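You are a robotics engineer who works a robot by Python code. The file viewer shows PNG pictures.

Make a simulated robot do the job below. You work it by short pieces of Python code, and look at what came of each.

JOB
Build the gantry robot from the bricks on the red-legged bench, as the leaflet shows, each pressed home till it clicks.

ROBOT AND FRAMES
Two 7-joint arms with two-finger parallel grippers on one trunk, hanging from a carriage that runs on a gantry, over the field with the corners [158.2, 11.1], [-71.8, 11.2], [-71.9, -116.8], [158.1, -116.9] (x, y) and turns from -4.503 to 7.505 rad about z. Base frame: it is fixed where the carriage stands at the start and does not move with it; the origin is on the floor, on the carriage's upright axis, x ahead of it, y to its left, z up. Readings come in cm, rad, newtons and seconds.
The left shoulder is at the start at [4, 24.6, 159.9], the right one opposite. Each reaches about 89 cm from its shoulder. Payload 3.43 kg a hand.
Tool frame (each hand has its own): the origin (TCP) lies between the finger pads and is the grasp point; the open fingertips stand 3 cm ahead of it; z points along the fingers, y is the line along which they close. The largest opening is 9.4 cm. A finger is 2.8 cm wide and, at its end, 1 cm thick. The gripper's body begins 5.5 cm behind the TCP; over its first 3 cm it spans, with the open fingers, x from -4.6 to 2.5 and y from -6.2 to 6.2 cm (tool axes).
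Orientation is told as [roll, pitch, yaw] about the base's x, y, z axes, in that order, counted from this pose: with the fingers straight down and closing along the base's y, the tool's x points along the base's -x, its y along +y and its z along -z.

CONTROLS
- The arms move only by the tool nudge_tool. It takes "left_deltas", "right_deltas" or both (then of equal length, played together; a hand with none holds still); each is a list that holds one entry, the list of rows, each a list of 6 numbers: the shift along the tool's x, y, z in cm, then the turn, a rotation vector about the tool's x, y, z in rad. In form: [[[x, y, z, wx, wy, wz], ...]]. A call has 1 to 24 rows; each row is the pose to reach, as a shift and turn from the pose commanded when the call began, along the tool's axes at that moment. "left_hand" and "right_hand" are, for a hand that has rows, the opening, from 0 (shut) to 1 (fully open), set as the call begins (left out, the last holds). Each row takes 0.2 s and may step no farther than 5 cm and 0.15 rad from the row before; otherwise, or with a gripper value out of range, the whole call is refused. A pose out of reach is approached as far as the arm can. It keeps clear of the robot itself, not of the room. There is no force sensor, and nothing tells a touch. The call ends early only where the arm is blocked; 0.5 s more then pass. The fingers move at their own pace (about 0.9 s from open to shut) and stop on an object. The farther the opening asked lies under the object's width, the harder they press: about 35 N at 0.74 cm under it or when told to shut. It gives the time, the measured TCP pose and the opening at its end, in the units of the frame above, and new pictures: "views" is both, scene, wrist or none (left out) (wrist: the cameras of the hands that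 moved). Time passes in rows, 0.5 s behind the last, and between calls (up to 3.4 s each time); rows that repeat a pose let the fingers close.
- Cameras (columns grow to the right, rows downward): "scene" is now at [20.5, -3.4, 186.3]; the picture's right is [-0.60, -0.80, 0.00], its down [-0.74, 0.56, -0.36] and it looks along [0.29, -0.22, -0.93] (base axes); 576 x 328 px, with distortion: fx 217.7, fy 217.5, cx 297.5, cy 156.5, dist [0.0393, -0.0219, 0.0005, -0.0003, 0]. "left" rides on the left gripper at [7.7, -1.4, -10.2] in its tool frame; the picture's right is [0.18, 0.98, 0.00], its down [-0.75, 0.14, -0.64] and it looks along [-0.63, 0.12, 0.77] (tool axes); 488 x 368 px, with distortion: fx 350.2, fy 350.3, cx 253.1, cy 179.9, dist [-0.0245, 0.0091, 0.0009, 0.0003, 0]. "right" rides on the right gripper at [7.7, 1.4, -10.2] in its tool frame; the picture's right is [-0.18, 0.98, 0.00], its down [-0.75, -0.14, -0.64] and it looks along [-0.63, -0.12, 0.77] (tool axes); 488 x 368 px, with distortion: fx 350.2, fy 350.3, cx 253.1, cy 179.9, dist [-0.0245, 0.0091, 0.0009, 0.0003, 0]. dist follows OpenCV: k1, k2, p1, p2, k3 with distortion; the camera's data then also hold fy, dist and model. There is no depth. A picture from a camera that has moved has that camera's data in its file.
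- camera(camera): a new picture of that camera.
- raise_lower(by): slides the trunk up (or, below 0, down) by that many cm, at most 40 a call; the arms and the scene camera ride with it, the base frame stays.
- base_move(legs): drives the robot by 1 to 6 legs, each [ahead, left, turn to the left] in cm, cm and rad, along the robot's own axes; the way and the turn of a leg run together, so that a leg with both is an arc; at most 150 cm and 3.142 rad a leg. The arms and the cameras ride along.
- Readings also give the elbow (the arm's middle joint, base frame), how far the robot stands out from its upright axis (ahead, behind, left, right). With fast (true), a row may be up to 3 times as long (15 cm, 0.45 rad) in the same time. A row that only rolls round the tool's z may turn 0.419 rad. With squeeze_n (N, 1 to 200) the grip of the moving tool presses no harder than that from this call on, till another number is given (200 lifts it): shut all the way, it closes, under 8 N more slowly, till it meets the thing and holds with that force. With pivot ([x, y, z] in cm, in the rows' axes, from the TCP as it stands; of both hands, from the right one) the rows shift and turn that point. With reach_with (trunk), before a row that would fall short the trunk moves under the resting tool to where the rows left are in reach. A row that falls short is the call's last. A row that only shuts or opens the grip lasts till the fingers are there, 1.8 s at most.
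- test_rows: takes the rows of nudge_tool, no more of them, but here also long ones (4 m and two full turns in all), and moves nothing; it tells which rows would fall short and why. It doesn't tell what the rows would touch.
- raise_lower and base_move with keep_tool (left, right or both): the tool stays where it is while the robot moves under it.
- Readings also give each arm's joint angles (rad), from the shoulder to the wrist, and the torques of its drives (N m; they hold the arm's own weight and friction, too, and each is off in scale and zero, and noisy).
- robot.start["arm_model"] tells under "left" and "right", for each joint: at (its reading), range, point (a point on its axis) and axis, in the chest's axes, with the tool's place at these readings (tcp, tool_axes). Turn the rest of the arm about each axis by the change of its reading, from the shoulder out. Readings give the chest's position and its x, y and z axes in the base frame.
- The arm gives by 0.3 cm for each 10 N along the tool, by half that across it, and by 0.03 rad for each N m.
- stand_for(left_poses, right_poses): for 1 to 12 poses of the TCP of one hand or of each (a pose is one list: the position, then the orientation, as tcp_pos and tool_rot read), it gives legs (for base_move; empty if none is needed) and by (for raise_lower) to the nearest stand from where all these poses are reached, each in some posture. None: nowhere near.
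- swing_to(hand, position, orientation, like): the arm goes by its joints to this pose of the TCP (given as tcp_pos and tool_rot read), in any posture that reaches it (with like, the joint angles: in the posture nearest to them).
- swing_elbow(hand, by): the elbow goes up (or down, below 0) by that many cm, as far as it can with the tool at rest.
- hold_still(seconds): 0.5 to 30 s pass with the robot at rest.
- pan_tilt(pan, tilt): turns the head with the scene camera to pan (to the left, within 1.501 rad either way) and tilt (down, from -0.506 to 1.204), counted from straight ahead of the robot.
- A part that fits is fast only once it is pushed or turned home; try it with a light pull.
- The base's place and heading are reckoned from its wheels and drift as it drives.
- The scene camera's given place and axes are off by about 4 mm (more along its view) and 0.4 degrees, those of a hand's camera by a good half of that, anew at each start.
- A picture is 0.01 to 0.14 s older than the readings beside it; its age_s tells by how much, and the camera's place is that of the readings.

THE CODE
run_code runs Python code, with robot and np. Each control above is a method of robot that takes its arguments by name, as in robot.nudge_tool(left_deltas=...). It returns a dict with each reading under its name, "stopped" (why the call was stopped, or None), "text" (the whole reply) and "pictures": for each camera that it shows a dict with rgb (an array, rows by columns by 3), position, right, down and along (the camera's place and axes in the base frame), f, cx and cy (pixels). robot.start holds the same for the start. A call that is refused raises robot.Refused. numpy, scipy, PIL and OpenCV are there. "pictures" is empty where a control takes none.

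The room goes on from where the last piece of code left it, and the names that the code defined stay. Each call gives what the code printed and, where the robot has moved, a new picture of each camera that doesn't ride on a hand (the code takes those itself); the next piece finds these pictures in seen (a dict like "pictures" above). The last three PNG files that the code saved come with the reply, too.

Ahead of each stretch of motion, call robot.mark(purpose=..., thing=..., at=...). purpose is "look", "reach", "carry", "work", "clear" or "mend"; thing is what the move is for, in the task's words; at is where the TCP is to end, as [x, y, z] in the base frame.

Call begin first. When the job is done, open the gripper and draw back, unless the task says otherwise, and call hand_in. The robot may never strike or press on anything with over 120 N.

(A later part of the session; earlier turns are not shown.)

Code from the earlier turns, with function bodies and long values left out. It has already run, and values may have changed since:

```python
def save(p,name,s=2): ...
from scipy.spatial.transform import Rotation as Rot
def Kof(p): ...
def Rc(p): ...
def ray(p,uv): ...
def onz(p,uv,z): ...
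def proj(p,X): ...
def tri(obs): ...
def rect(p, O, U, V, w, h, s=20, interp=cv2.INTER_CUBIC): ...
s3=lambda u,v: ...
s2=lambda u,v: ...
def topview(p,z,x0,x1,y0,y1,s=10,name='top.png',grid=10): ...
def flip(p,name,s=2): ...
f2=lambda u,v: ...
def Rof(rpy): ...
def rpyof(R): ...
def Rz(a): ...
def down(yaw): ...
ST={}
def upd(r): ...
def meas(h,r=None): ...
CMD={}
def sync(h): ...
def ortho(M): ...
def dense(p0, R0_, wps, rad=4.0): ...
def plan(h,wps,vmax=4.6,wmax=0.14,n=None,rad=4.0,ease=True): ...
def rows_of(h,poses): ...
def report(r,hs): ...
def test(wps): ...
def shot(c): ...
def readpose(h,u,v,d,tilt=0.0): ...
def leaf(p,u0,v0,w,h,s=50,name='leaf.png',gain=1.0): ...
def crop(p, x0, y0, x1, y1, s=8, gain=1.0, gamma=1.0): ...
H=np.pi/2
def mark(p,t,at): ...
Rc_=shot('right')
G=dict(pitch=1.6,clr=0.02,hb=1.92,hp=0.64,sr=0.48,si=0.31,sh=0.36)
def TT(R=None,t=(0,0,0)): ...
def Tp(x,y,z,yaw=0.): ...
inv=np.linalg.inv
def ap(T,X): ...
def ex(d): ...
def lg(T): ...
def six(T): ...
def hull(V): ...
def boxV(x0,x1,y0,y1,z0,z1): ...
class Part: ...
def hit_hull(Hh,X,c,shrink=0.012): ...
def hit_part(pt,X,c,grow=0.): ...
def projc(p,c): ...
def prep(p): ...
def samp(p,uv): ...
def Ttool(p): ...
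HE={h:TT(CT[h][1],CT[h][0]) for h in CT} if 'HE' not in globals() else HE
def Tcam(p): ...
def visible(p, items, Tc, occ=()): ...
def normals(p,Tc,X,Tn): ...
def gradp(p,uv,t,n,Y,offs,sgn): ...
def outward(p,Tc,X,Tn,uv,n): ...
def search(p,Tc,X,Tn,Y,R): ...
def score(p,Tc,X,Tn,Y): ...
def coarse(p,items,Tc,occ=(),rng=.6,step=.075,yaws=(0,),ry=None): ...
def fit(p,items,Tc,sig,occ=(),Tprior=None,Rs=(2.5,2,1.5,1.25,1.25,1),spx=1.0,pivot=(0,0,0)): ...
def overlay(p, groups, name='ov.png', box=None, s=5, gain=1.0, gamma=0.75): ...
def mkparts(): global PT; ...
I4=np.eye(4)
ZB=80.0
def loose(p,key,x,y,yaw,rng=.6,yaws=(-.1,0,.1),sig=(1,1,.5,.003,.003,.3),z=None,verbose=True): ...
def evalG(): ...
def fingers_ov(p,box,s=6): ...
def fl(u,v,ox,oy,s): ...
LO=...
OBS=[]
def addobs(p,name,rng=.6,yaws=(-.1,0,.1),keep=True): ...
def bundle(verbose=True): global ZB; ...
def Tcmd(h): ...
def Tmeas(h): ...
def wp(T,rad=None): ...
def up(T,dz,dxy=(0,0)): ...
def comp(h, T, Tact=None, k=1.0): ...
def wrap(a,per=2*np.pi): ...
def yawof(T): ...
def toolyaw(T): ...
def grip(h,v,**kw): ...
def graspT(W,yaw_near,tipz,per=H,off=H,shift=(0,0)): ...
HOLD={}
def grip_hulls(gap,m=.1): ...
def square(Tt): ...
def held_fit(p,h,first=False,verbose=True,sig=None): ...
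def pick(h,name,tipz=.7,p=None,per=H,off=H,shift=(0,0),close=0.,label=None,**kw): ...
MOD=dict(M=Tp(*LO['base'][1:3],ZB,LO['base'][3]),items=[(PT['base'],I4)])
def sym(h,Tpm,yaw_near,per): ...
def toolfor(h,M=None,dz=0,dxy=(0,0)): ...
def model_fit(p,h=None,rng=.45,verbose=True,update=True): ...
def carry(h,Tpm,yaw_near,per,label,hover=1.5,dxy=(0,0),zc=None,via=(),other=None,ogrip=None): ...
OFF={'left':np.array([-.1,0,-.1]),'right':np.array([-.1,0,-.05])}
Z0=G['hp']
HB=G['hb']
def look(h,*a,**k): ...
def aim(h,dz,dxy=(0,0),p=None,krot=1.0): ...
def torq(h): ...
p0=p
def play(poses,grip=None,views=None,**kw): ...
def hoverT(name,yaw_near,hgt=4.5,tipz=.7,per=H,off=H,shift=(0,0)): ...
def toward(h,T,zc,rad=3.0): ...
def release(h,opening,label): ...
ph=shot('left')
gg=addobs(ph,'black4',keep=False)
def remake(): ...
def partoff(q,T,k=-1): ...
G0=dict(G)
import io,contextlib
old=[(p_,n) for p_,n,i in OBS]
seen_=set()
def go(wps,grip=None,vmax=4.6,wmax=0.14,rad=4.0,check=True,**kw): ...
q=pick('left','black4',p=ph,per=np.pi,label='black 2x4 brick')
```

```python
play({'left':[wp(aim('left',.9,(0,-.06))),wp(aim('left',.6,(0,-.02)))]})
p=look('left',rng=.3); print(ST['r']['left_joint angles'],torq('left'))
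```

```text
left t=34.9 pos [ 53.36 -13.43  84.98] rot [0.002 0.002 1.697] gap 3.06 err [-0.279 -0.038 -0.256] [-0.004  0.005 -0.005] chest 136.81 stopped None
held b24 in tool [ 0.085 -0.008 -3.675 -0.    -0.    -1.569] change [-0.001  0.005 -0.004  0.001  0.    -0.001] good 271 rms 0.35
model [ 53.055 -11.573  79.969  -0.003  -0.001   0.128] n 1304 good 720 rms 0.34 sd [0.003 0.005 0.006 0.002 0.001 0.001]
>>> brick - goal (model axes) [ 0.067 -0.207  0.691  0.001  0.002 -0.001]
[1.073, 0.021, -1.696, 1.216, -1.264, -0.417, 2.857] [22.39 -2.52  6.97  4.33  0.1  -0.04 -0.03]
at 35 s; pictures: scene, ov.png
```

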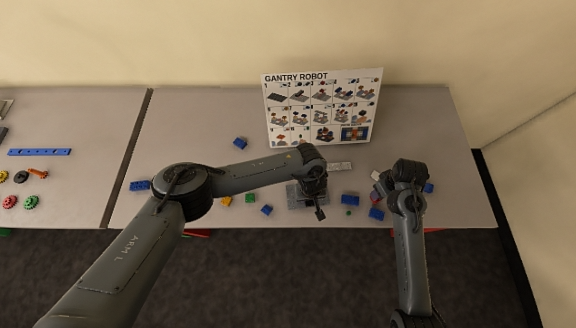

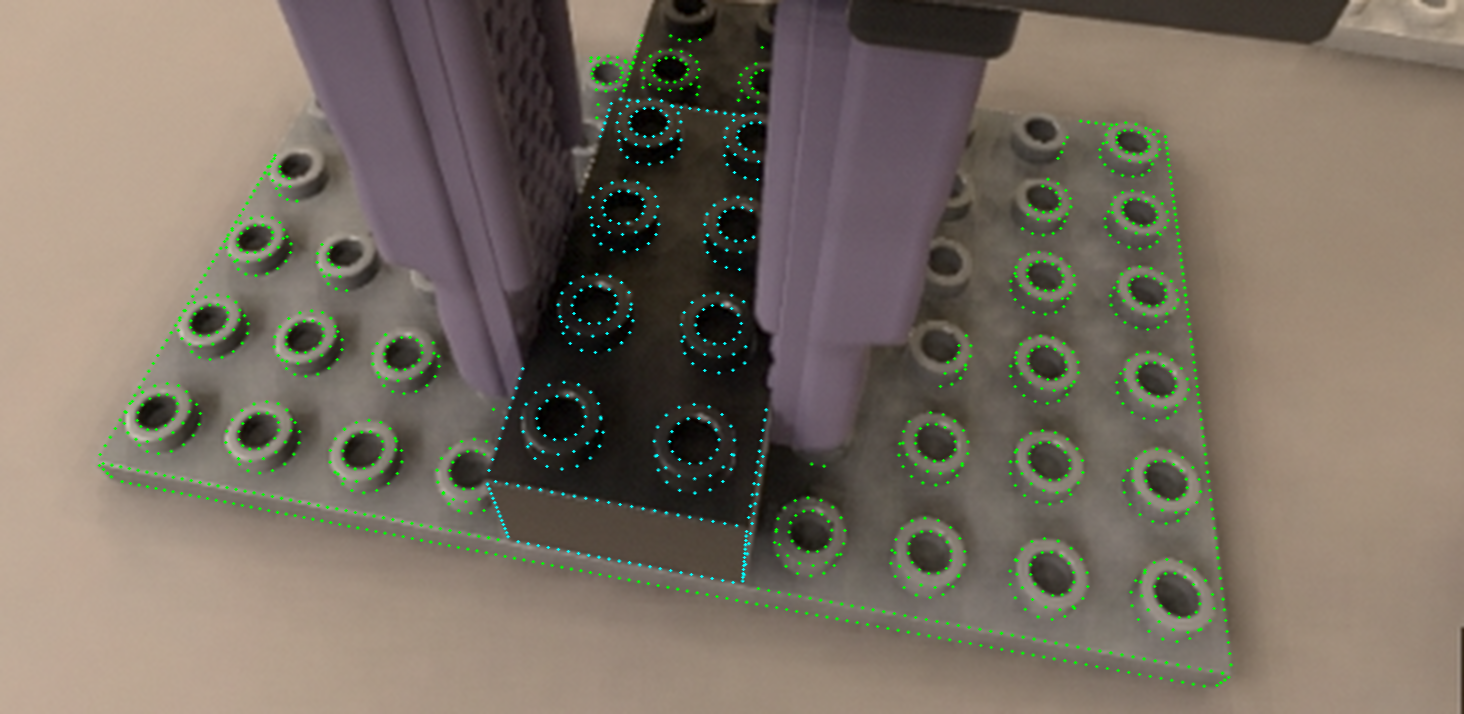

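```python
def lateral(p,h):
    pt=PT[HOLD[h]['key']]; return np.hypot(*p['d'][:2])+abs(p['d'][5])*max(pt.a,pt.b)*.5
def press(h,label,depth=-.85,name='ov.png',sig=None):
    p0=HOLD[h]['p']; HOLD[h]['p0']=p0; mark('work',label,toolfor(h,p0['W'])[:3,3]); z=p0['d'][2]
    zs=[min(.43,z-.08),.18,-.15]
    while zs[-1]-.4>depth+.05: zs.append(zs[-1]-.4)
    zs.append(depth); t0=torq(h)
    play({h:[wp(aim(h,z,p=p0)) for z in zs]}); HOLD[h]['depth']=depth
    MOD['M']=Tp(p0['W'][0,3],p0['W'][1,3],ZB,yawof(p0['W']))
    p=look(h,name,rng=.3,sig=sig); print('torque change',torq(h)-t0); return p
play({'left':[wp(aim('left',.5,(0,0)))]})
p=look('left',rng=.3)
if lateral(p,'left')<.1: p=press('left','black 2x4 brick',-1.0)
```

```text
left t=35.5 pos [ 53.3  -13.15  84.84] rot [-0.009  0.002  1.697] gap 3.06 err [-0.238  0.044 -0.205] [-0.002 -0.004 -0.006] chest 136.82 stopped None
held b24 in tool [ 0.08  -0.01  -3.671 -0.    -0.001 -1.569] change [ 0.001 -0.004  0.004 -0.    -0.     0.   ] good 258 rms 0.38
model [ 53.203 -11.52   80.086  -0.002  -0.004   0.127] n 1366 good 760 rms 0.32 sd [0.003 0.005 0.006 0.002 0.001 0.001]
>>> brick - goal (model axes) [-0.064  0.041  0.44  -0.    -0.006  0.001]
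left t=36.7 pos [ 53.39 -13.03  84.45] rot [0.    0.003 1.697] gap 3.06 err [-0.238  0.194  0.845] [-0.003 -0.001 -0.005] chest 137.03 stopped None
held b24 in tool [ 0.085 -0.008 -3.668  0.001 -0.    -1.569] change [-0.001  0.004  0.003  0.001  0.     0.   ] good 257 rms 0.36
model [ 53.184 -11.372  80.135  -0.002  -0.002   0.129] n 1319 good 713 rms 0.34 sd [0.003 0.005 0.006 0.002 0.001 0.001]
>>> brick - goal (model axes) [ 0.001  0.002  0.004 -0.001  0.002 -0.001]
torque change [-7.36  2.48 -4.31 -5.36  1.02 -0.62 -0.14]
at 37 s; pictures: scene, ov.png
```

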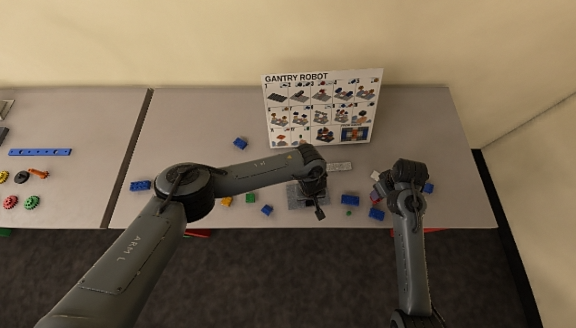

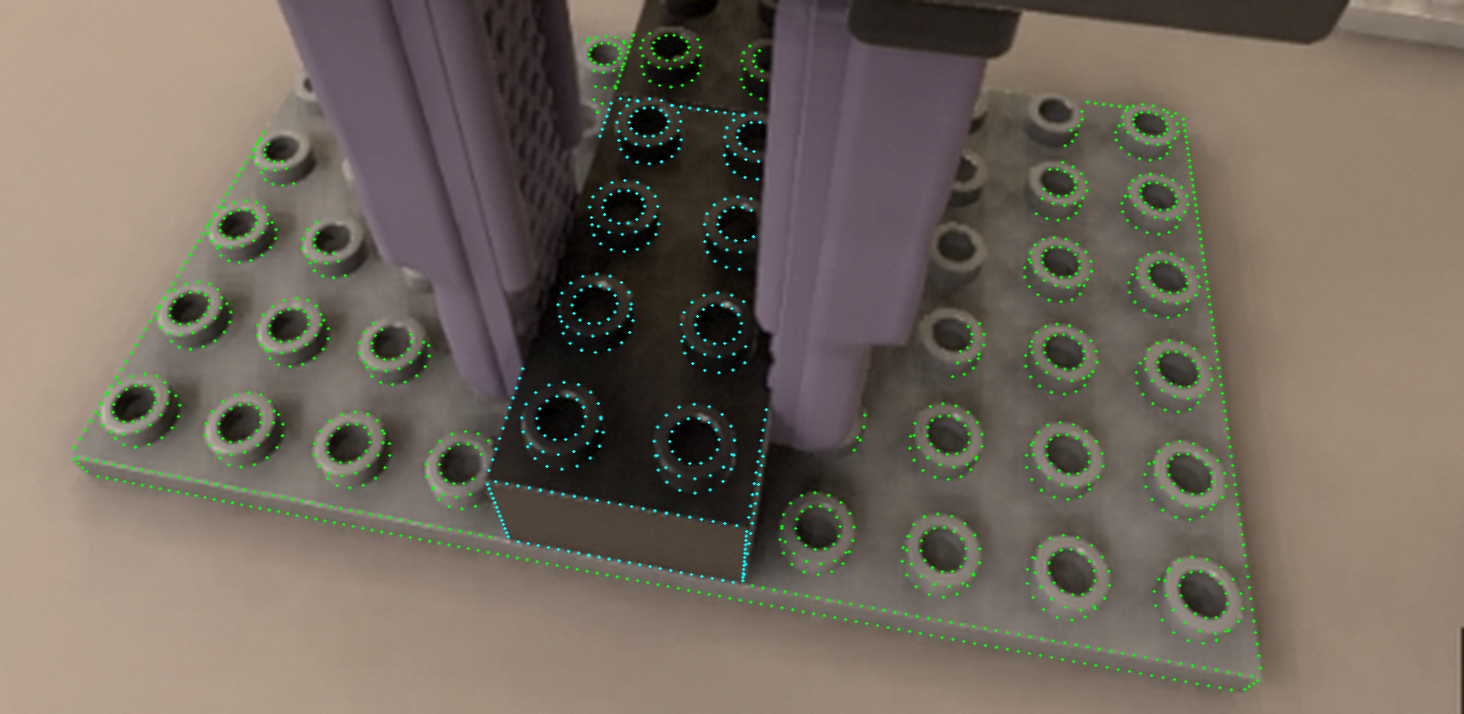

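```python
def pull(h,lift=.25):
    ps=HOLD[h]['p']; p0=HOLD[h]['p0']; t0=Tmeas(h)
    play({h:[wp(aim(h,z,p=p0)) for z in (-.2,lift)]})
    q=shot(h); Th=held_fit(q,h,verbose=False); q['margin']=.12
    T,inf=fit(q,MOD['items'],ps['Tm'],(.4,.4,.3,.02,.02,.03),[(PT[HOLD[h]['key']],Th)],Rs=(3,3,2.5,2,1.5,1.25,1))
    E=inv(T)@Th; Gl=HOLD[h]['goal']; d=np.r_[E[:3,3]-Gl[:3,3],Rot.from_matrix(E[:3,:3]@Gl[:3,:3].T).as_rotvec()]
    ok=abs(d[2]-ps['d'][2])<.05 and inf['good']>.75*ps['minf']['good']
    print('PULL: hand rose %.2f'%(Tmeas(h)[2,3]-t0[2,3]),'brick - goal',d,'good %.0f of %.0f'%(inf['good'],ps['minf']['good']),'HOLDS' if ok else 'CHECK')
    q['Tm']=T; HOLD[h]['pq']=q
    if not ok: overlay(q,[(MOD['items'],T,[(PT[HOLD[h]['key']],Th)]),([(PT[HOLD[h]['key']],I4)],Th,())],'pull.png',(0,130,488,368),3)
    return ok
def finish(h,label,opening=4.8,lift=.25):
    p=HOLD[h]['p']; assert abs(p['d'][2])<.1 and np.hypot(*p['d'][:2])<.12,'not seated'
    assert pull(h,lift),'pull check failed'
    play({h:[wp(aim(h,-.2,p=HOLD[h]['p0']))]})
    return release(h,opening,label)
def release(h,opening,label):
    mark('clear',label,CMD[h][0]); grip(h,opening/9.4); Tm=HOLD[h]['p']['Tm']
    MOD['items'].append((PT[HOLD[h]['key']],HOLD[h]['goal'])); HOLD[h]=None
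    q=shot(h); q['margin']=.12; T=coarse(q,MOD['items'],Tm,(),.225,.075); T,inf=fit(q,MOD['items'],T,(.4,.4,.2,.006,.006,.03)); W=Tcam(q)@T; q['Tm']=T
    MOD['M']=Tp(W[0,3],W[1,3],ZB,yawof(W)); a=partoff(q,T)
    print('released; model',six(W),'good %.0f rms %.2f'%(inf['good'],inf['rms']),'| part offset',a[0],'rms %.2f'%a[1])
    overlay(q,[(MOD['items'],T,())],'rel.png',(0,130,488,368),3); return q
q=finish('left','black 2x4 brick')
LO.update(tileL=['t22',8.2,-2.1,-.45],blue4L=['b24',-11.3,-7.8,H+.08],blackB=['b22',3.2,-9.3,-.3],yelB=['b22',12.4,-17.1,-.25],yelC=['b22',22.5,-13.5,-.3],oplate=['p22',-7.2,-18.9,0.],slopeL=['slope',37.8,-17.2,0.],round=['round',68.2,-18.5,0.],blue3R=['b23',78.3,-18.7,H-.3])
W,gg,inf=loose(ph,'t22',8.2,-2.1,-.45,.8,(-.2,-.1,0,.1,.2),sig=(1,1,.06,.002,.002,.3)); overlay(ph,[gg],'a.png',(0,130,200,280),4)
topview(seen['scene'],81.8,-20,108,-25,16,12,'top.png',5);
```

```text
left t=37.5 pos [ 53.34 -13.11  84.58] rot [-0.001  0.001  1.697] gap 3.06 err [-0.288  0.113 -0.275] [-0.001 -0.002 -0.005] chest 136.87 stopped None
PULL: hand rose 0.13 brick - goal [ 0.002 -0.001  0.004  0.001  0.002 -0.001] good 742 of 713 HOLDS
left t=37.8 pos [ 53.38 -13.15  84.44] rot [-0.001  0.003  1.699] gap 3.06 err [-0.248  0.073  0.035] [-0.003 -0.002 -0.003] chest 136.91 stopped None
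left t=38.6 pos [ 53.36 -13.06  84.15] rot [-0.001  0.003  1.699] gap 4.83 err [-0.268  0.163 -0.255] [-0.003 -0.002 -0.003] chest 136.89 stopped None
released; model [ 53.167 -11.384  80.055  -0.003  -0.003   0.13 ] good 1027 rms 0.39 | part offset [ 0.011 -0.019  0.031 -0.    -0.     0.001] rms 0.37
left t22 [ 8.049 -2.223 80.083  0.     0.    -0.522] n 87 good 43 rms 0.55 sd [0.055 0.017 0.058]
at 39 s; pictures: scene, rel.png, a.png, top.png
```

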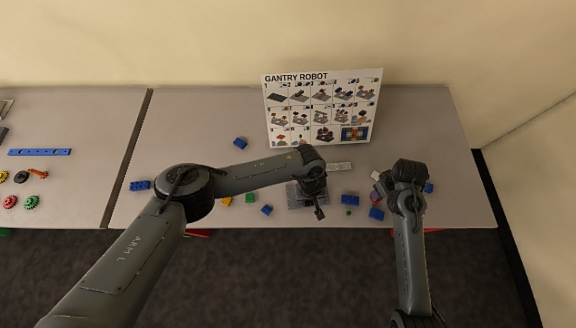

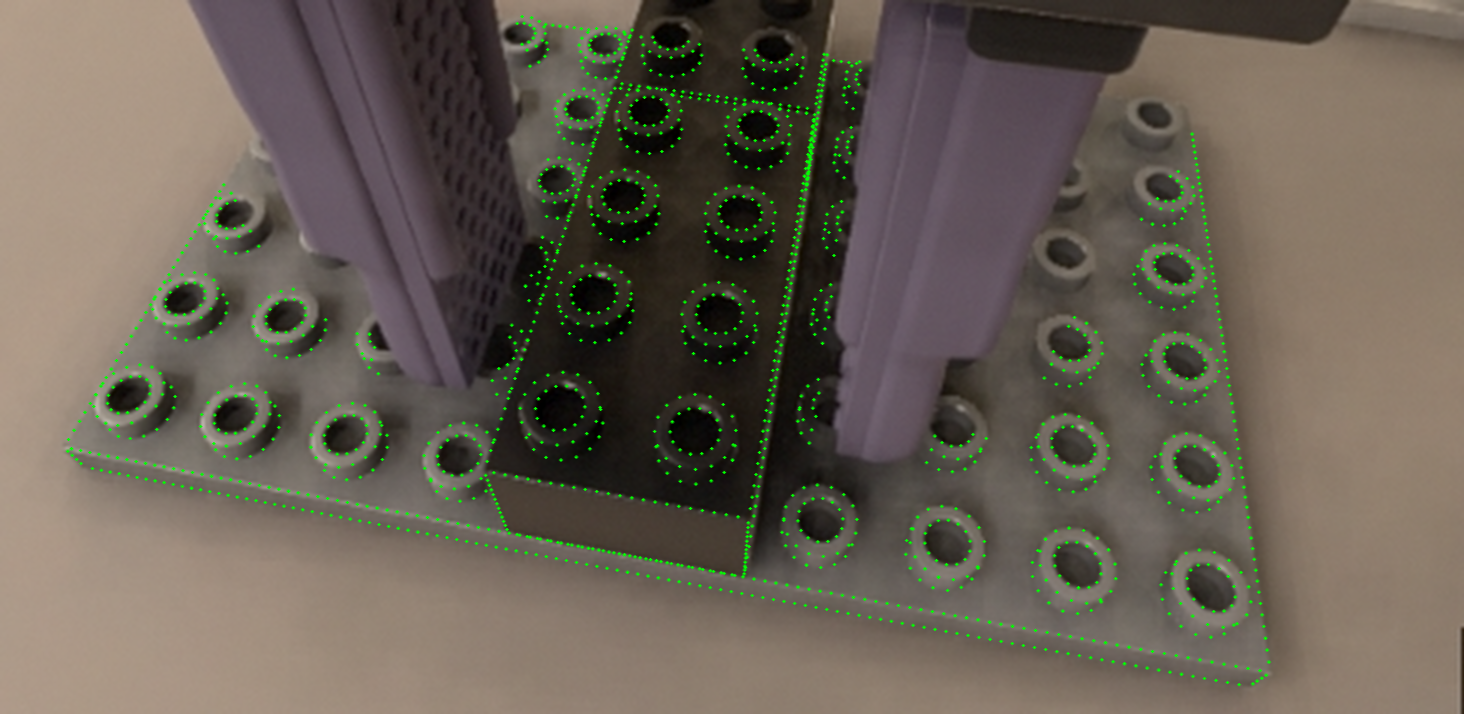

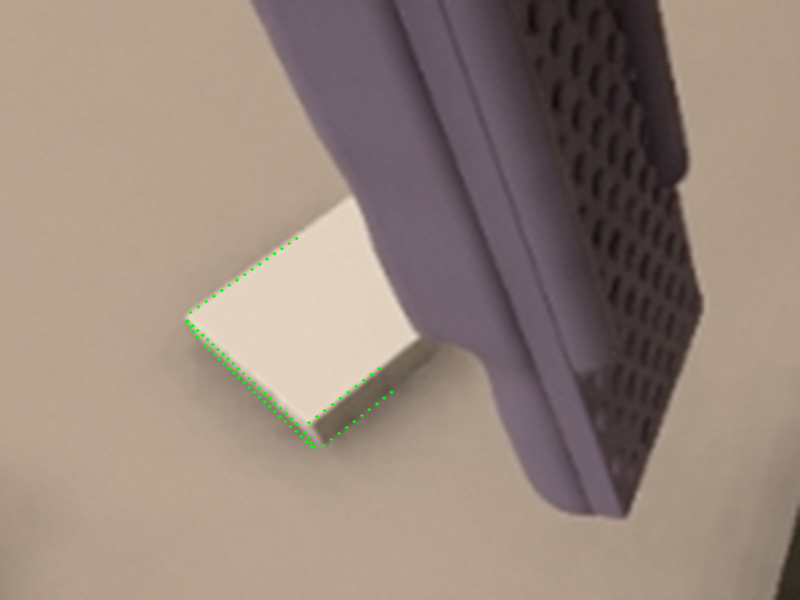

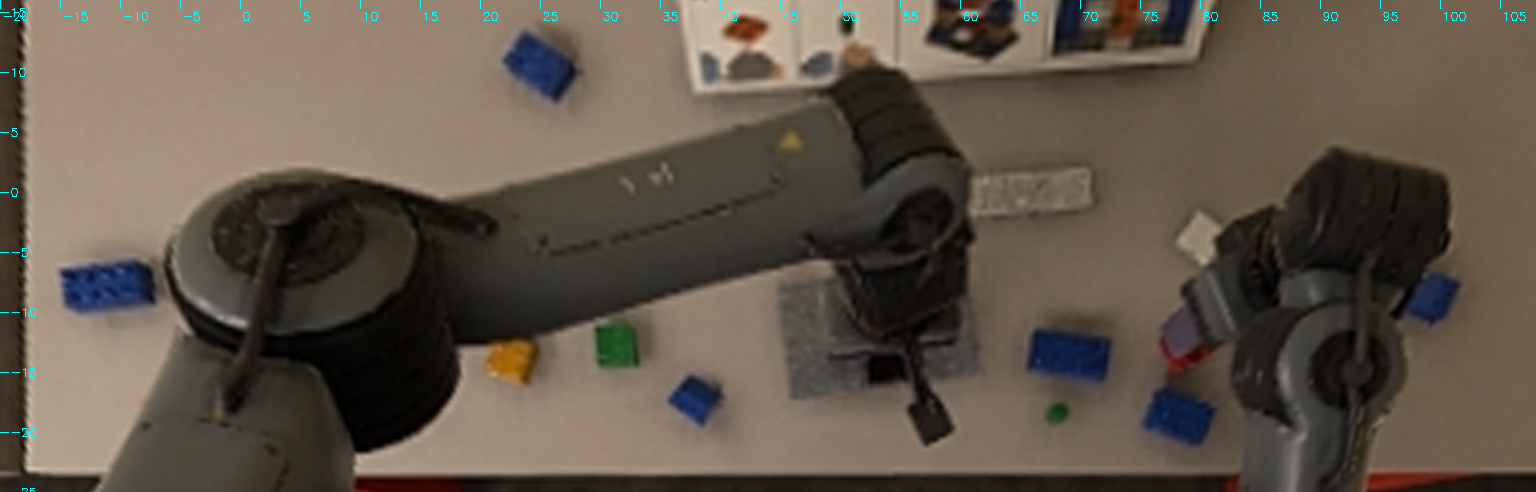

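```python
def finish(h,label,opening=4.8,lift=.35):
    p=HOLD[h]['p']; assert abs(p['d'][2])<.1 and np.hypot(*p['d'][:2])<.12,'not seated'
    assert pull(h,lift),'pull check failed'
    play({h:[wp(aim(h,0.0,p=HOLD[h]['p0']))]})
    return release(h,opening,label)
LO['tileL'][1:]=[8.1,-2.2,-.5]
OFF['left']=np.array([-.22,0,-.25])
Th=hoverT('tileL',1.05,tipz=.12); mark('reach','white tile',up(Th,-4.5)[:3,3])
go({'left':toward('left',Th,88.3)}); print(ST['r']['left_joint angles'])
ph=shot('left'); gg=addobs(ph,'tileL',keep=False); overlay(ph,[gg],'a.png',(0,100,488,368),3)
```

```text
left t=41.6 pos [ 8.02 -2.22 87.69] rot [-0.008 -0.003  1.07 ] gap 4.83 err [-0.3   -0.02  -0.246] [-0.001 -0.008 -0.001] chest 136.69 stopped None
[1.281, 0.815, -1.848, 1.15, -1.044, 0.017, 1.433]
tileL left t22 [ 8.139 -2.133 80.362  0.     0.    -0.495] n 144 good 126 rms 0.18 sd [0.008 0.026 0.056]
at 42 s; pictures: scene, a.png
```

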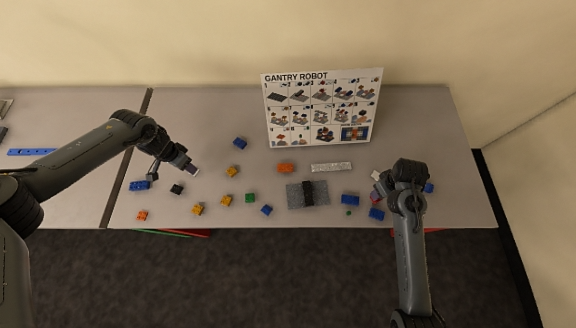

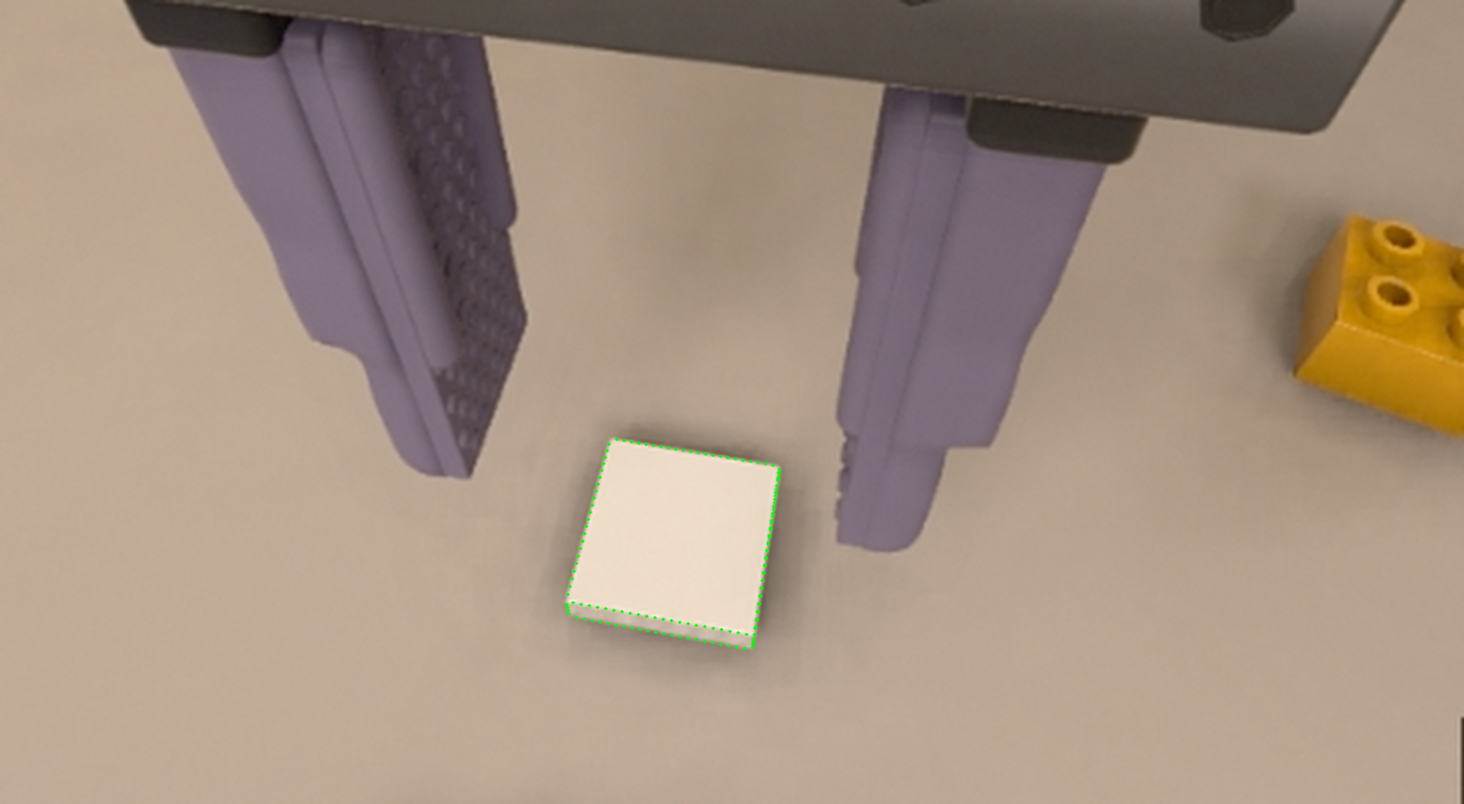

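```python
def mk(kind,nx,ny,**g):
    G1=dict(G); G.update(g); pt=Part(kind,nx,ny); G.update(G1); return pt
PT['t22']=mk('tile',2,2,clr=.024)
gg=addobs(ph,'tileL',keep=False); gg=addobs(ph,'yelA',.3,keep=False); gg=addobs(Rc_,'tileR',.3,keep=False)
q=pick('left','tileL',tipz=.12,p=ph,label='white tile'); print(torq('left'))
```

```text
tileL left t22 [ 8.173 -2.012 80.099  0.     0.    -0.495] n 144 good 126 rms 0.16 sd [0.008 0.026 0.056]
yelA left b22 [23.433 -2.277 79.921  0.     0.     0.792] n 203 good 136 rms 0.30 sd [0.107 0.037 0.1  ]
tileR right t22 [80.372 -3.861 80.226  0.    -0.     0.939] n 118 good 89 rms 0.16 sd [0.085 0.065 0.186]
left t22 [ 8.176 -2.004 80.082  0.     0.    -0.494] n 144 good 126 rms 0.16 sd [0.007 0.02  0.041]
left t=42.5 pos [ 8.34 -2.05 83.09] rot [0.008 0.005 1.079] gap 4.83 err [-0.136 -0.066 -0.357] [-0.002  0.001  0.002] chest 136.95 stopped None
at grasp, error [ 0.164 -0.046 -0.112]
left t=43.5 pos [ 8.31 -2.04 83.11] rot [0.008 0.005 1.079] gap 3.1 err [-0.166 -0.056 -0.337] [-0.002  0.001  0.002] chest 136.94 stopped None
held t22 in tool [ 0.008 -0.021 -3.072  0.005 -0.    -1.57 ] change [ 0.021  0.008  0.002  0.    -0.     0.001] good 57 rms 0.35
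brick in world [ 8.303 -2.045 80.038  0.     0.008 -0.491]
[24.64  3.82  5.38 -0.83  0.03  0.07 -0.06]
at 44 s; pictures: scene, held.png
```

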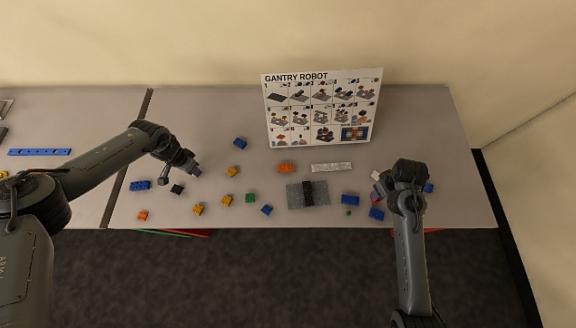

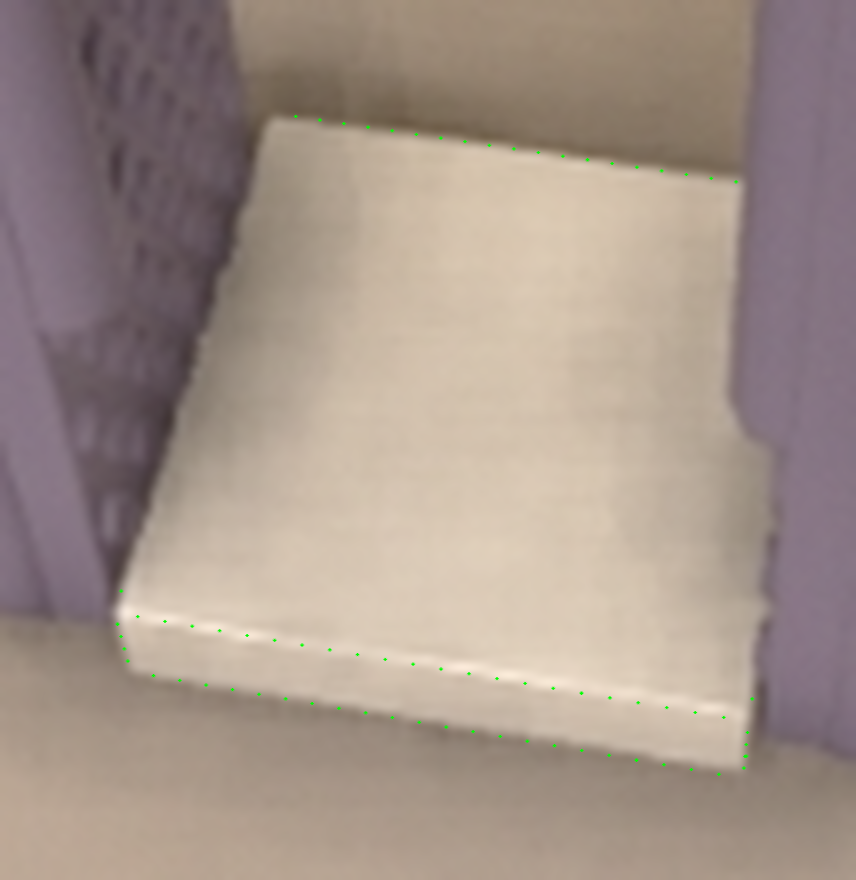

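```python
carry('left',Tp(0,3.2,Z0+HB),H,H,'white tile',hover=1.1,zc=88.3)
p=look('left',rng=.6); print(ST['r']['left_joint angles'],torq('left'))
```

```text
left t=46.7 pos [52.89 -8.33 86.75] rot [-0.003  0.005  1.694] gap 3.1 err [-0.061 -0.125 -0.298] [ 0.001 -0.003 -0.006] chest 136.94 stopped None
held t22 in tool [-0.006 -0.031 -3.068  0.005 -0.    -1.57 ] change [ 0.009 -0.014  0.005 -0.     0.    -0.   ] good 44 rms 0.37
model [ 53.165 -11.494  80.1    -0.001  -0.      0.128] n 1424 good 879 rms 0.31 sd [0.003 0.004 0.008 0.002 0.001 0.001]
>>> brick - goal (model axes) [ 0.172 -0.051  1.025  0.001 -0.003 -0.004]
[1.131, -0.01, -1.674, 1.059, -1.262, -0.326, 2.733] [25.15 -2.49  6.92  3.72  0.    0.13 -0.11]
at 47 s; pictures: scene, ov.png
```

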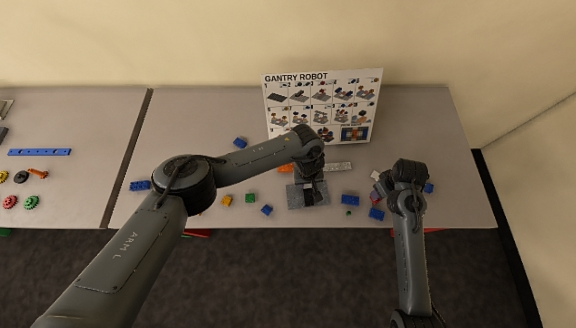

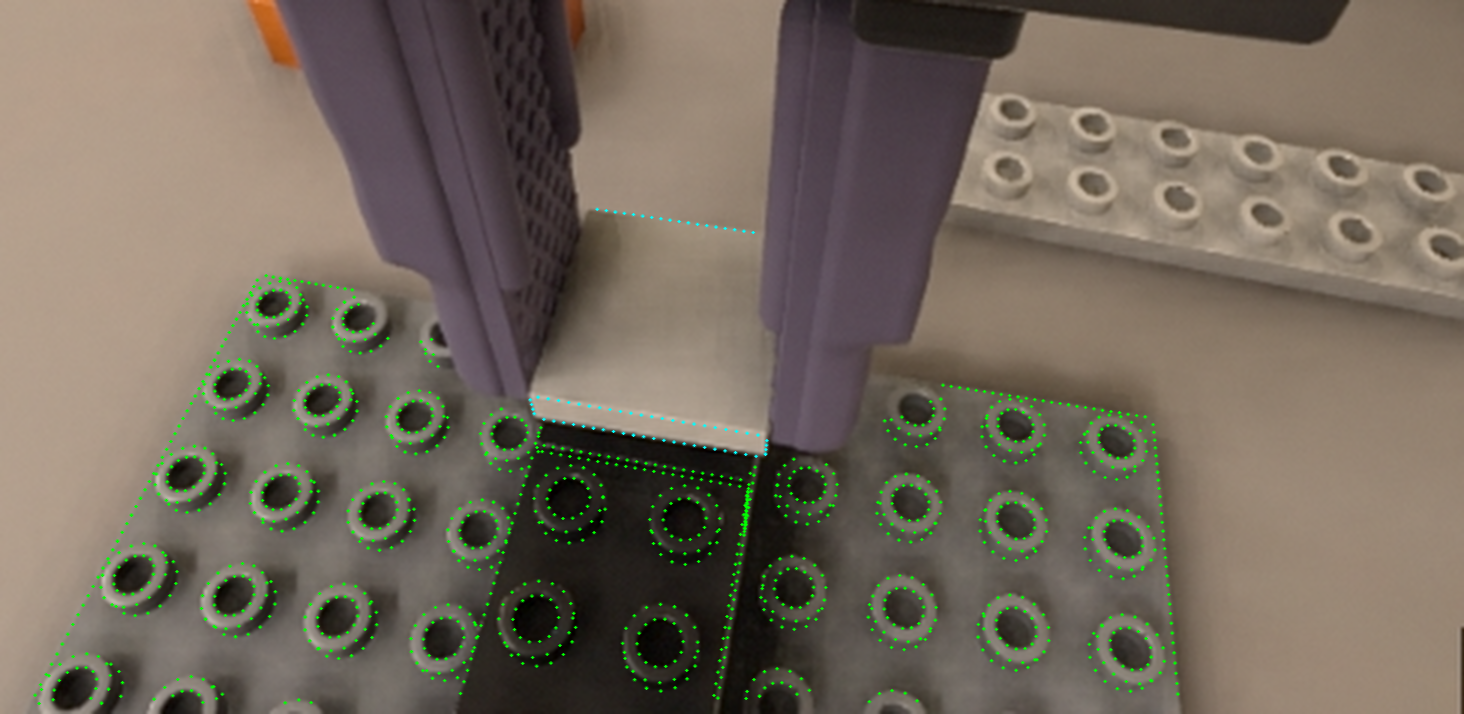

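```python
def align(h,tol=.11,z=.58,**k):
    p=HOLD[h]['p']
    if lateral(p,h)>tol*.7 or p['d'][2]>1.3:
        play({h:[wp(aim(h,(p['d'][2]+2*z)/3)),wp(aim(h,z))]}); p=look(h,rng=.3,**k)
    for i in range(2):
        if lateral(p,h)<=tol: break
        z=max(.47,min(z,p['d'][2])-.06); play({h:[wp(aim(h,z))]}); p=look(h,rng=.3,**k)
    assert lateral(p,h)<=tol*1.2,'not lined up'
    return p
align('left'); p=press('left','white tile',-.85)
```

```text
left t=47.4 pos [52.67 -8.32 86.32] rot [0.006 0.005 1.703] gap 3.1 err [-0.112 -0.146 -0.284] [ 0.001  0.003 -0.001] chest 136.94 stopped None
held t22 in tool [-0.004 -0.03  -3.069  0.005 -0.    -1.57 ] change [-0.001  0.002 -0.001  0.    -0.    -0.   ] good 50 rms 0.35
model [ 53.219 -11.529  80.063  -0.001  -0.      0.128] n 1407 good 882 rms 0.29 sd [0.003 0.004 0.007 0.002 0.001 0.001]
>>> brick - goal (model axes) [-0.124  0.03   0.632  0.001  0.006  0.005]
left t=48.0 pos [52.68 -8.25 86.18] rot [-0.004  0.007  1.695] gap 3.1 err [-0.21  -0.063 -0.312] [ 0.001 -0.001 -0.003] chest 136.94 stopped None
held t22 in tool [-0.    -0.021 -3.074  0.005 -0.    -1.57 ] change [-0.008  0.004 -0.006  0.    -0.     0.   ] good 52 rms 0.35
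model [ 53.135 -11.453  80.047  -0.002  -0.002   0.129] n 1411 good 873 rms 0.30 sd [0.003 0.004 0.007 0.002 0.001 0.001]
>>> brick - goal (model axes) [ 0.002  0.005  0.507  0.001 -0.002 -0.004]
left t=49.1 pos [52.79 -8.11 85.74] rot [0.    0.01  1.701] gap 3.1 err [-0.106  0.083  0.605] [-0.002  0.001 -0.001] chest 136.98 stopped None
held t22 in tool [-0.    -0.02  -3.068  0.005 -0.    -1.569] change [-0.002 -0.     0.007  0.    -0.     0.   ] good 58 rms 0.28
model [ 53.225 -11.33   80.134  -0.002   0.      0.133] n 1367 good 860 rms 0.28 sd [0.003 0.004 0.007 0.002 0.001 0.001]
>>> brick - goal (model axes) [ 0.016  0.013 -0.016 -0.003 -0.001 -0.002]
torque change [-7.44  3.26 -4.55 -3.65  1.07 -1.04  0.06]
at 49 s; pictures: scene, ov.png
```

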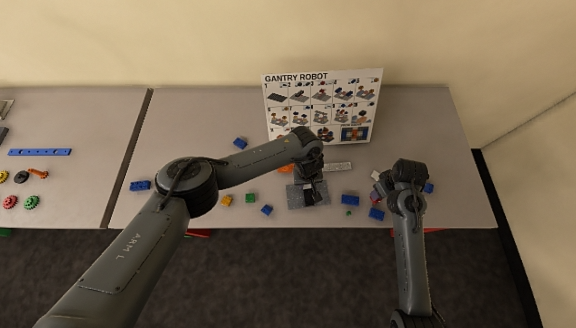

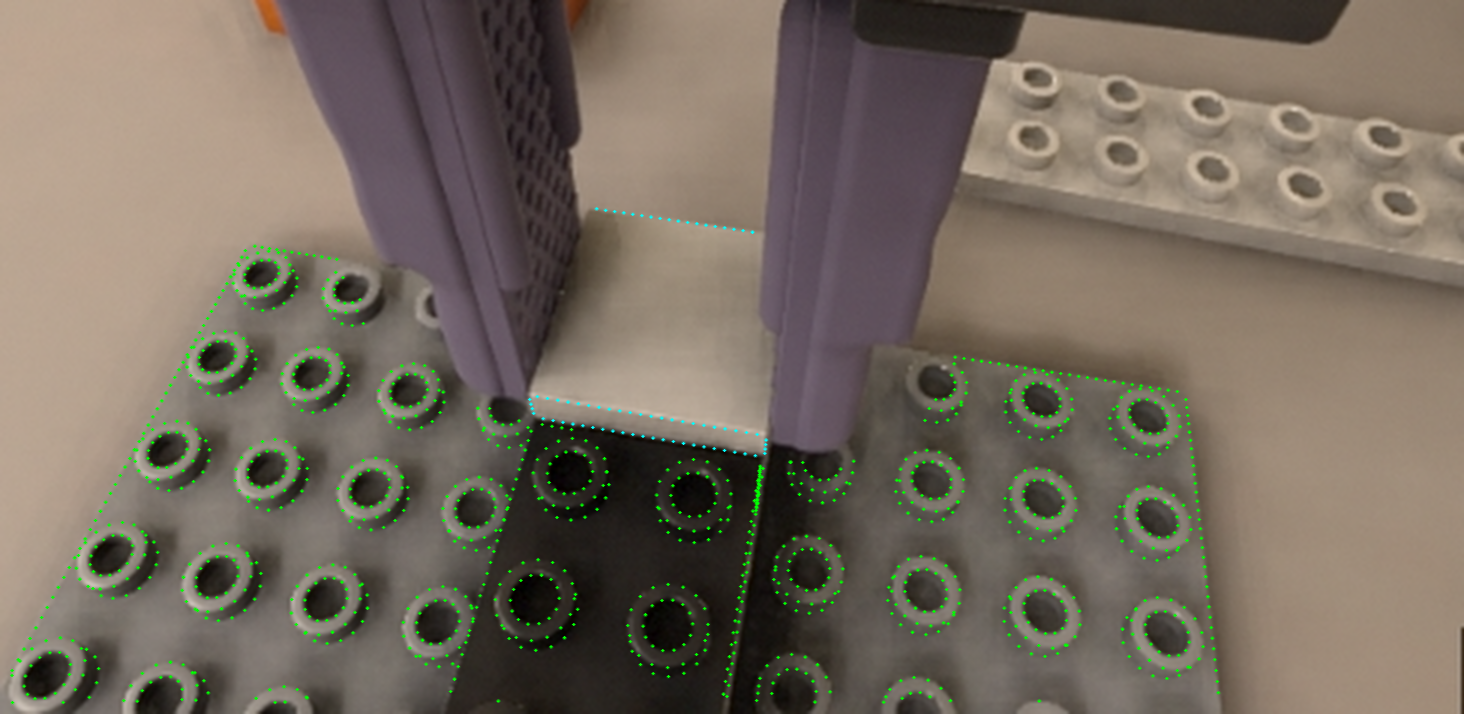

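```python
def aim(h,dz,dxy=(0,0),p=None):
    p=p or HOLD[h]['p']; Tmt=inv(p['Tm'])@inv(HE[h]); Ecur=Tmt@p['Th']; Gl=up(HOLD[h]['goal'],dz,dxy)
    rv=Rot.from_matrix(Gl[:3,:3]@Ecur[:3,:3].T).as_rotvec(); dead=HOLD[h].get('dead',.008)
    rv[:2]=np.sign(rv[:2])*np.maximum(np.abs(rv[:2])-dead,0)
    des=TT(Rot.from_rotvec(rv).as_matrix()@Ecur[:3,:3],Gl[:3,3])@inv(p['Th'])
    return p['cmd']@inv(Tmt)@des
def go(wps,grip=None,vmax=4.6,wmax=0.14,rad=4.0,check=True,**kw):
    ps={h:plan(h,w,vmax[h] if isinstance(vmax,dict) else vmax,wmax,None,rad=rad) for h,w in wps.items()}
    n=max(len(v) for v in ps.values()); ps={h:v+[v[-1]]*(n-len(v)) for h,v in ps.items()}
    if check:
        a={h+'_deltas':[rows_of(h,v if len(v)<=24 else [v[int(i)] for i in np.linspace(0,len(v)-1,24)])] for h,v in ps.items()}
        t=robot.test_rows(**a)
        if 'every row is in reach' not in t['text']: raise RuntimeError('not moved: '+t['text'])
    return play(ps,grip,**kw)
def pick(h,name,tipz=.7,p=None,per=H,off=H,shift=(0,0),close=0.,label=None,other=None,ogrip=None,**kw):
    p=p or shot(h); key,x,y,a=LO[name]
    W,gg,inf=loose(p,key,x,y,a,.5,(-.06,0,.06),sig=(1,1,.06,.002,.002,.3)); OBS.append((p,name,inf))
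    assert inf['good']>.4*inf['n'],'poor fit'
    A=Ttool(p); Tg=graspT(W,toolyaw(A),tipz,per,off,shift); C=comp(h,Tg,A)
    # leave the commanded tilt as it is: small tilt corrections only stir the wrist's friction
    Rk=Rz(wrap(toolyaw(Tg)-toolyaw(A)))@Tcmd(h)[:3,:3]; C[:3,:3]=Rk
    mark('reach',label or name,Tg[:3,3]); hgt=A[2,3]-Tg[2,3]
    w={h:[wp(up(C,hgt*.55),1.5),wp(C)]}; vm={h:2.6}
    for k,v in (other or {}).items(): w[k]=v; vm[k]=4.6
    go(w,grip=ogrip,vmax=vm)
    print('at grasp, error',Tmeas(h)[:3,3]-Tg[:3,3])
    grip(h,close,**kw)
    Tm=Tmeas(h); Tm[:3,3]=(Tm[:3,3]+Tg[:3,3])/2
    T0=square(inv(Tm)@TT(Rz(yawof(W)),W[:3,3])); HOLD[h]=dict(key=key,name=name,T=T0,T0=T0); q=shot(h); T=held_fit(q,h,True)
    print('brick in world',six(Tcam(q)@T))
    overlay(q,[([(PT[key],I4)],T,())],'held.png',s=5)
    return q
q=finish('left','white tile')
Th=hoverT('blue4L',.08,per=np.pi)
q=pick('right','red',label='red 2x2 brick',other={'left':toward('left',Th,89)}); print(ST['r']['left_joint angles'],ST['r']['right_joint angles'])
phL=shot('left'); gg=addobs(phL,'blue4L',.9,keep=False); overlay(phL,[gg],'a.png',(0,100,488,368),3)
```

```text
left t=49.9 pos [52.62 -8.27 86.22] rot [-0.003  0.008  1.703] gap 3.11 err [-0.269 -0.077 -0.115] [-0.001 -0.     0.001] chest 136.92 stopped None
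PULL: hand rose 0.48 brick - goal [ 0.01   0.011 -0.024 -0.    -0.    -0.002] good 852 of 860 HOLDS
left t=50.4 pos [52.68 -8.2  85.73] rot [-0.003  0.008  1.703] gap 3.11 err [-0.209 -0.006 -0.255] [-0.001 -0.     0.001] chest 136.94 stopped None
left t=51.1 pos [52.68 -8.2  85.74] rot [-0.003  0.008  1.703] gap 4.81 err [-0.209 -0.006 -0.245] [-0.001 -0.     0.001] chest 136.94 stopped None
released; model [ 53.128 -11.4    80.079  -0.003  -0.      0.135] good 963 rms 0.31 | part offset [ 0.023 -0.025  0.045 -0.    -0.     0.005] rms 0.33
right b22 [ 78.875 -13.009  80.092  -0.     -0.      0.421] n 328 good 225 rms 0.34 sd [0.007 0.017 0.04 ]
right t=55.0 pos [ 78.77 -12.87  83.7 ] rot [ 0.004 -0.001  1.985] gap 4.84 err [-0.255 -0.211 -0.062] [-0.001  0.004 -0.002] chest 137.14 stopped None
left t=55.0 pos [-11.4   -7.73  88.1 ] rot [-0.001 -0.005  0.071] gap 4.81 err [-0.32   0.07  -0.416] [-0.001 -0.005 -0.009] chest 137.14 stopped None
at grasp, error [-0.105  0.139 -0.092]
right t=55.9 pos [ 78.77 -12.88  83.69] rot [ 0.004 -0.001  1.985] gap 3.03 err [-0.255 -0.221 -0.072] [-0.001  0.004 -0.002] chest 137.14 stopped None
held b22 in tool [-0.008  0.037 -3.558 -0.001  0.    -1.573] change [-0.037  0.076  0.091  0.     0.    -0.002] good 153 rms 0.35
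brick in world [ 78.725 -12.904  80.132   0.      0.004   0.412]
[1.335, 0.979, -2.112, 0.895, -0.885, 0.325, 0.141] [-0.052, 0.002, 0.096, 1.696, 0.129, -1.648, -0.637]
blue4L left b24 [-11.101  -7.862  80.094   0.002  -0.      1.695] n 504 good 362 rms 0.25 sd [0.007 0.015 0.027]
at 56 s; pictures: scene, rel.png, held.png, a.png
```

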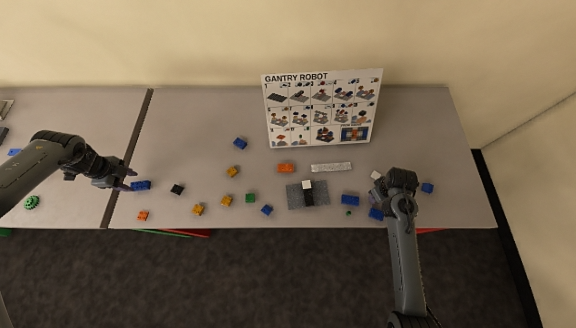

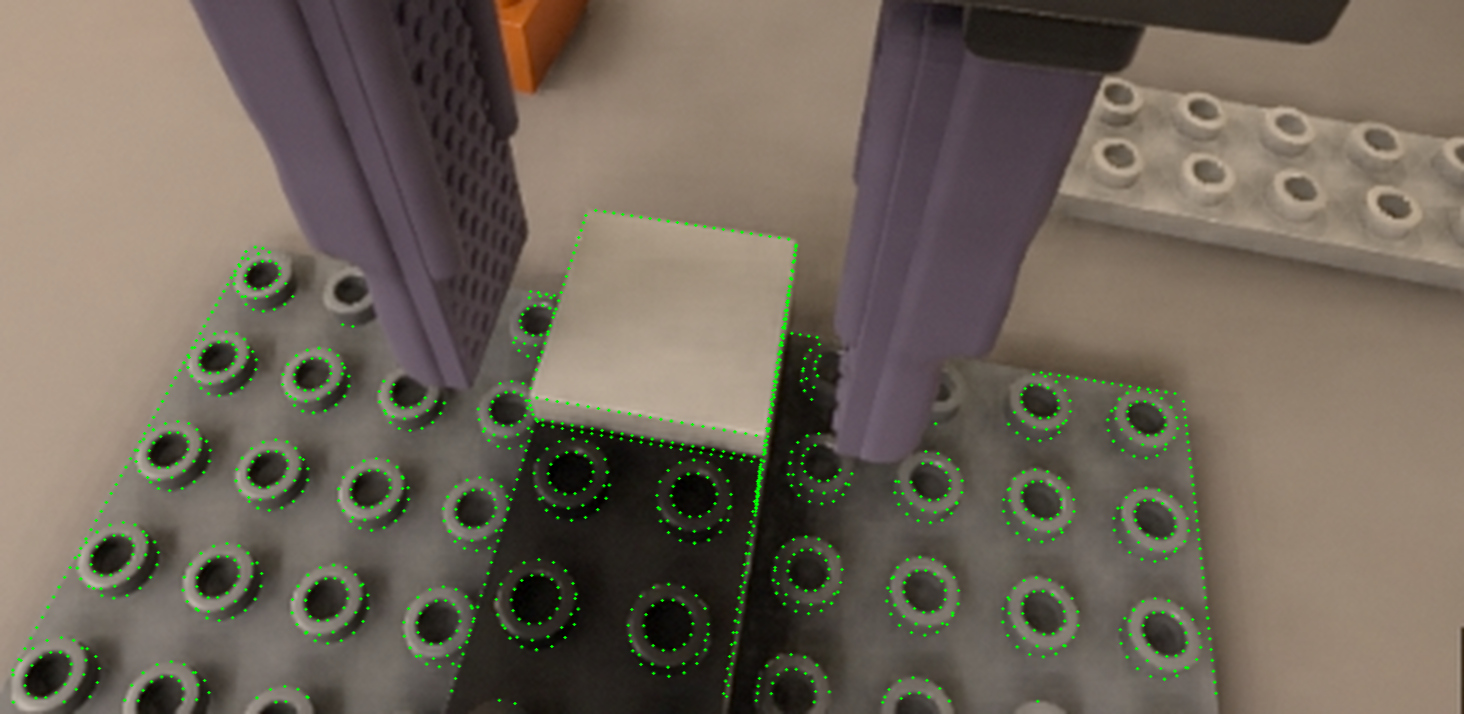

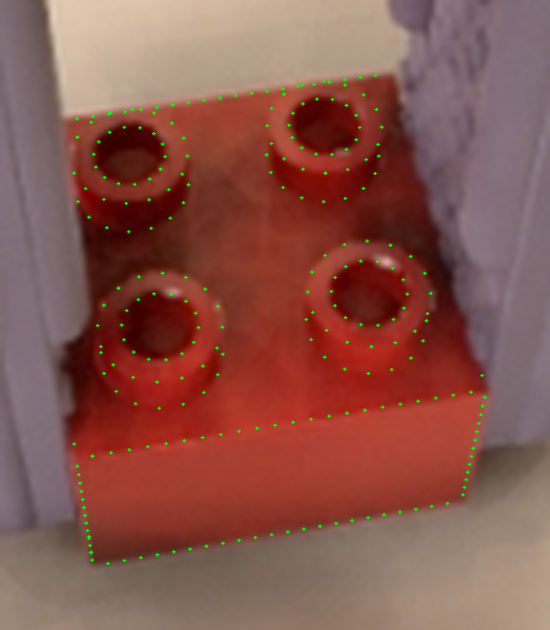

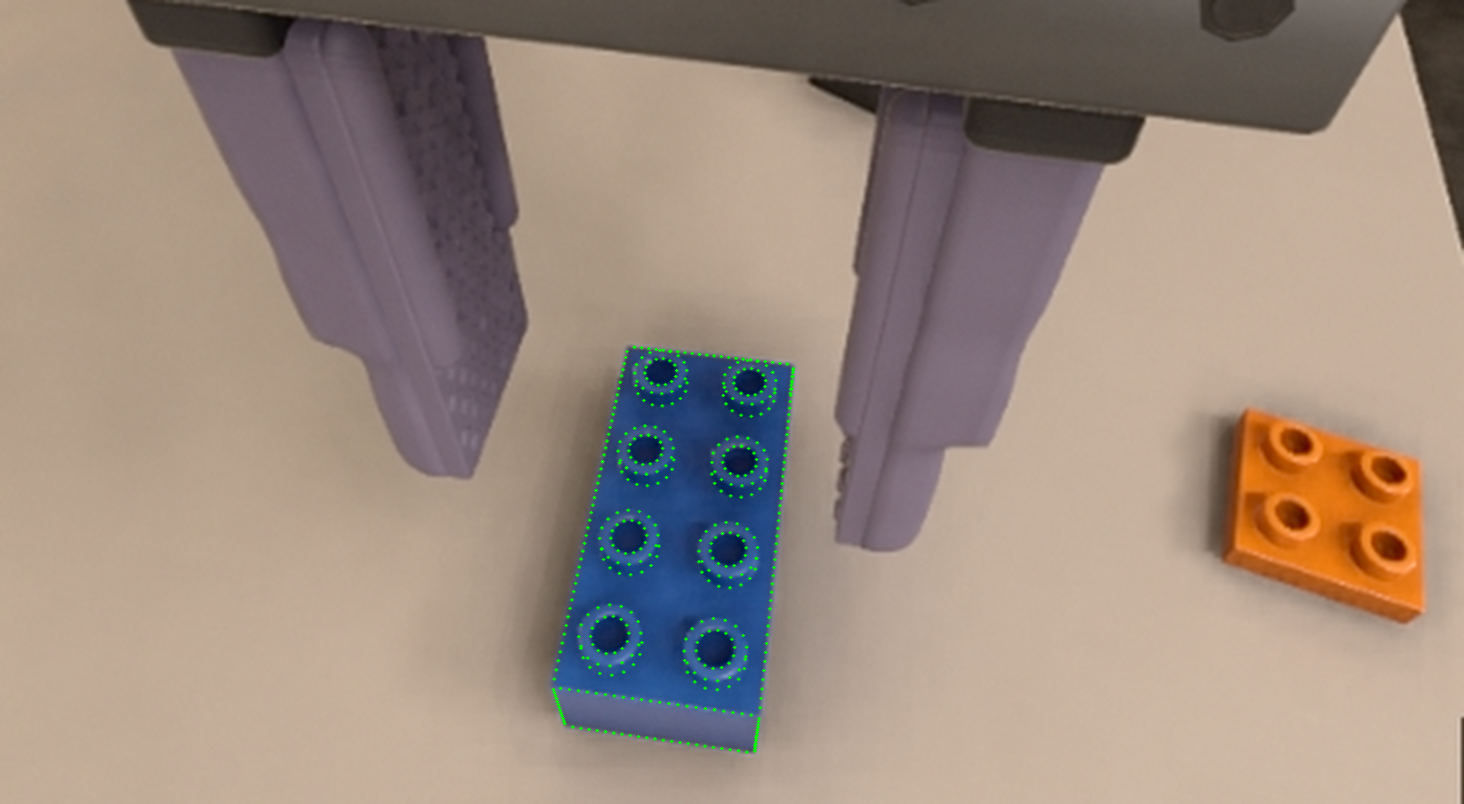

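```python
def setlo(name,p,**k):
    key,x,y,a=LO[name]; print(name,end=' '); W,gg,inf=loose(p,key,x,y,a,k.get('rng',.9),k.get('yaws',(-.1,0,.1)),sig=(1,1,.06,.002,.002,.3)); LO[name][1:]=[W[0,3],W[1,3],yawof(W)]; return gg
setlo('blue4L',phL); setlo('oplate',phL)
OFF['right']=np.array([-.2,-.15,-.06])
carry('right',Tp(0,0,Z0+HB),H,H,'red 2x2 brick',hover=1.25,zc=88.6)
p=look('right',rng=.6); print(ST['r']['right_joint angles'],torq('right'))
```

```text
blue4L left b24 [-11.095  -7.861  80.086   0.001  -0.      1.695] n 504 good 362 rms 0.25 sd [0.006 0.013 0.025]
oplate left p22 [ -7.386 -18.995  80.074   0.     -0.     -0.129] n 299 good 206 rms 0.33 sd [0.031 0.019 0.043]
Traceback (most recent call last):
  File "code36", line 6, in <module>
    carry('right',Tp(0,0,Z0+HB),H,H,'red 2x2 brick',hover=1.25,zc=88.6)
    ~~~~~^^^^^^^^^^^^^^^^^^^^^^^^^^^^^^^^^^^^^^^^^^^^^^^^^^^^^^^^^^^^^^
  File "code19", line 65, in carry
    return go(w,grip=ogrip)
  File "code35", line 14, in go
    if 'every row is in reach' not in t['text']: raise RuntimeError('not moved: '+t['text'])
                                                 ^^^^^^^^^^^^^^^^^^^^^^^^^^^^^^^^^^^^^^^^^^^
RuntimeError: not moved: right hand would fall short: row 4, 5, 6, 7, 8, 9 (row 4: the arm would meet the robot's body; short by 3.6 cm and 0.035 rad; another posture of the arm reaches the last pose; with reach_with the robot looks for a place from which the rows are in reach)
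at 56 s; pictures: scene
```

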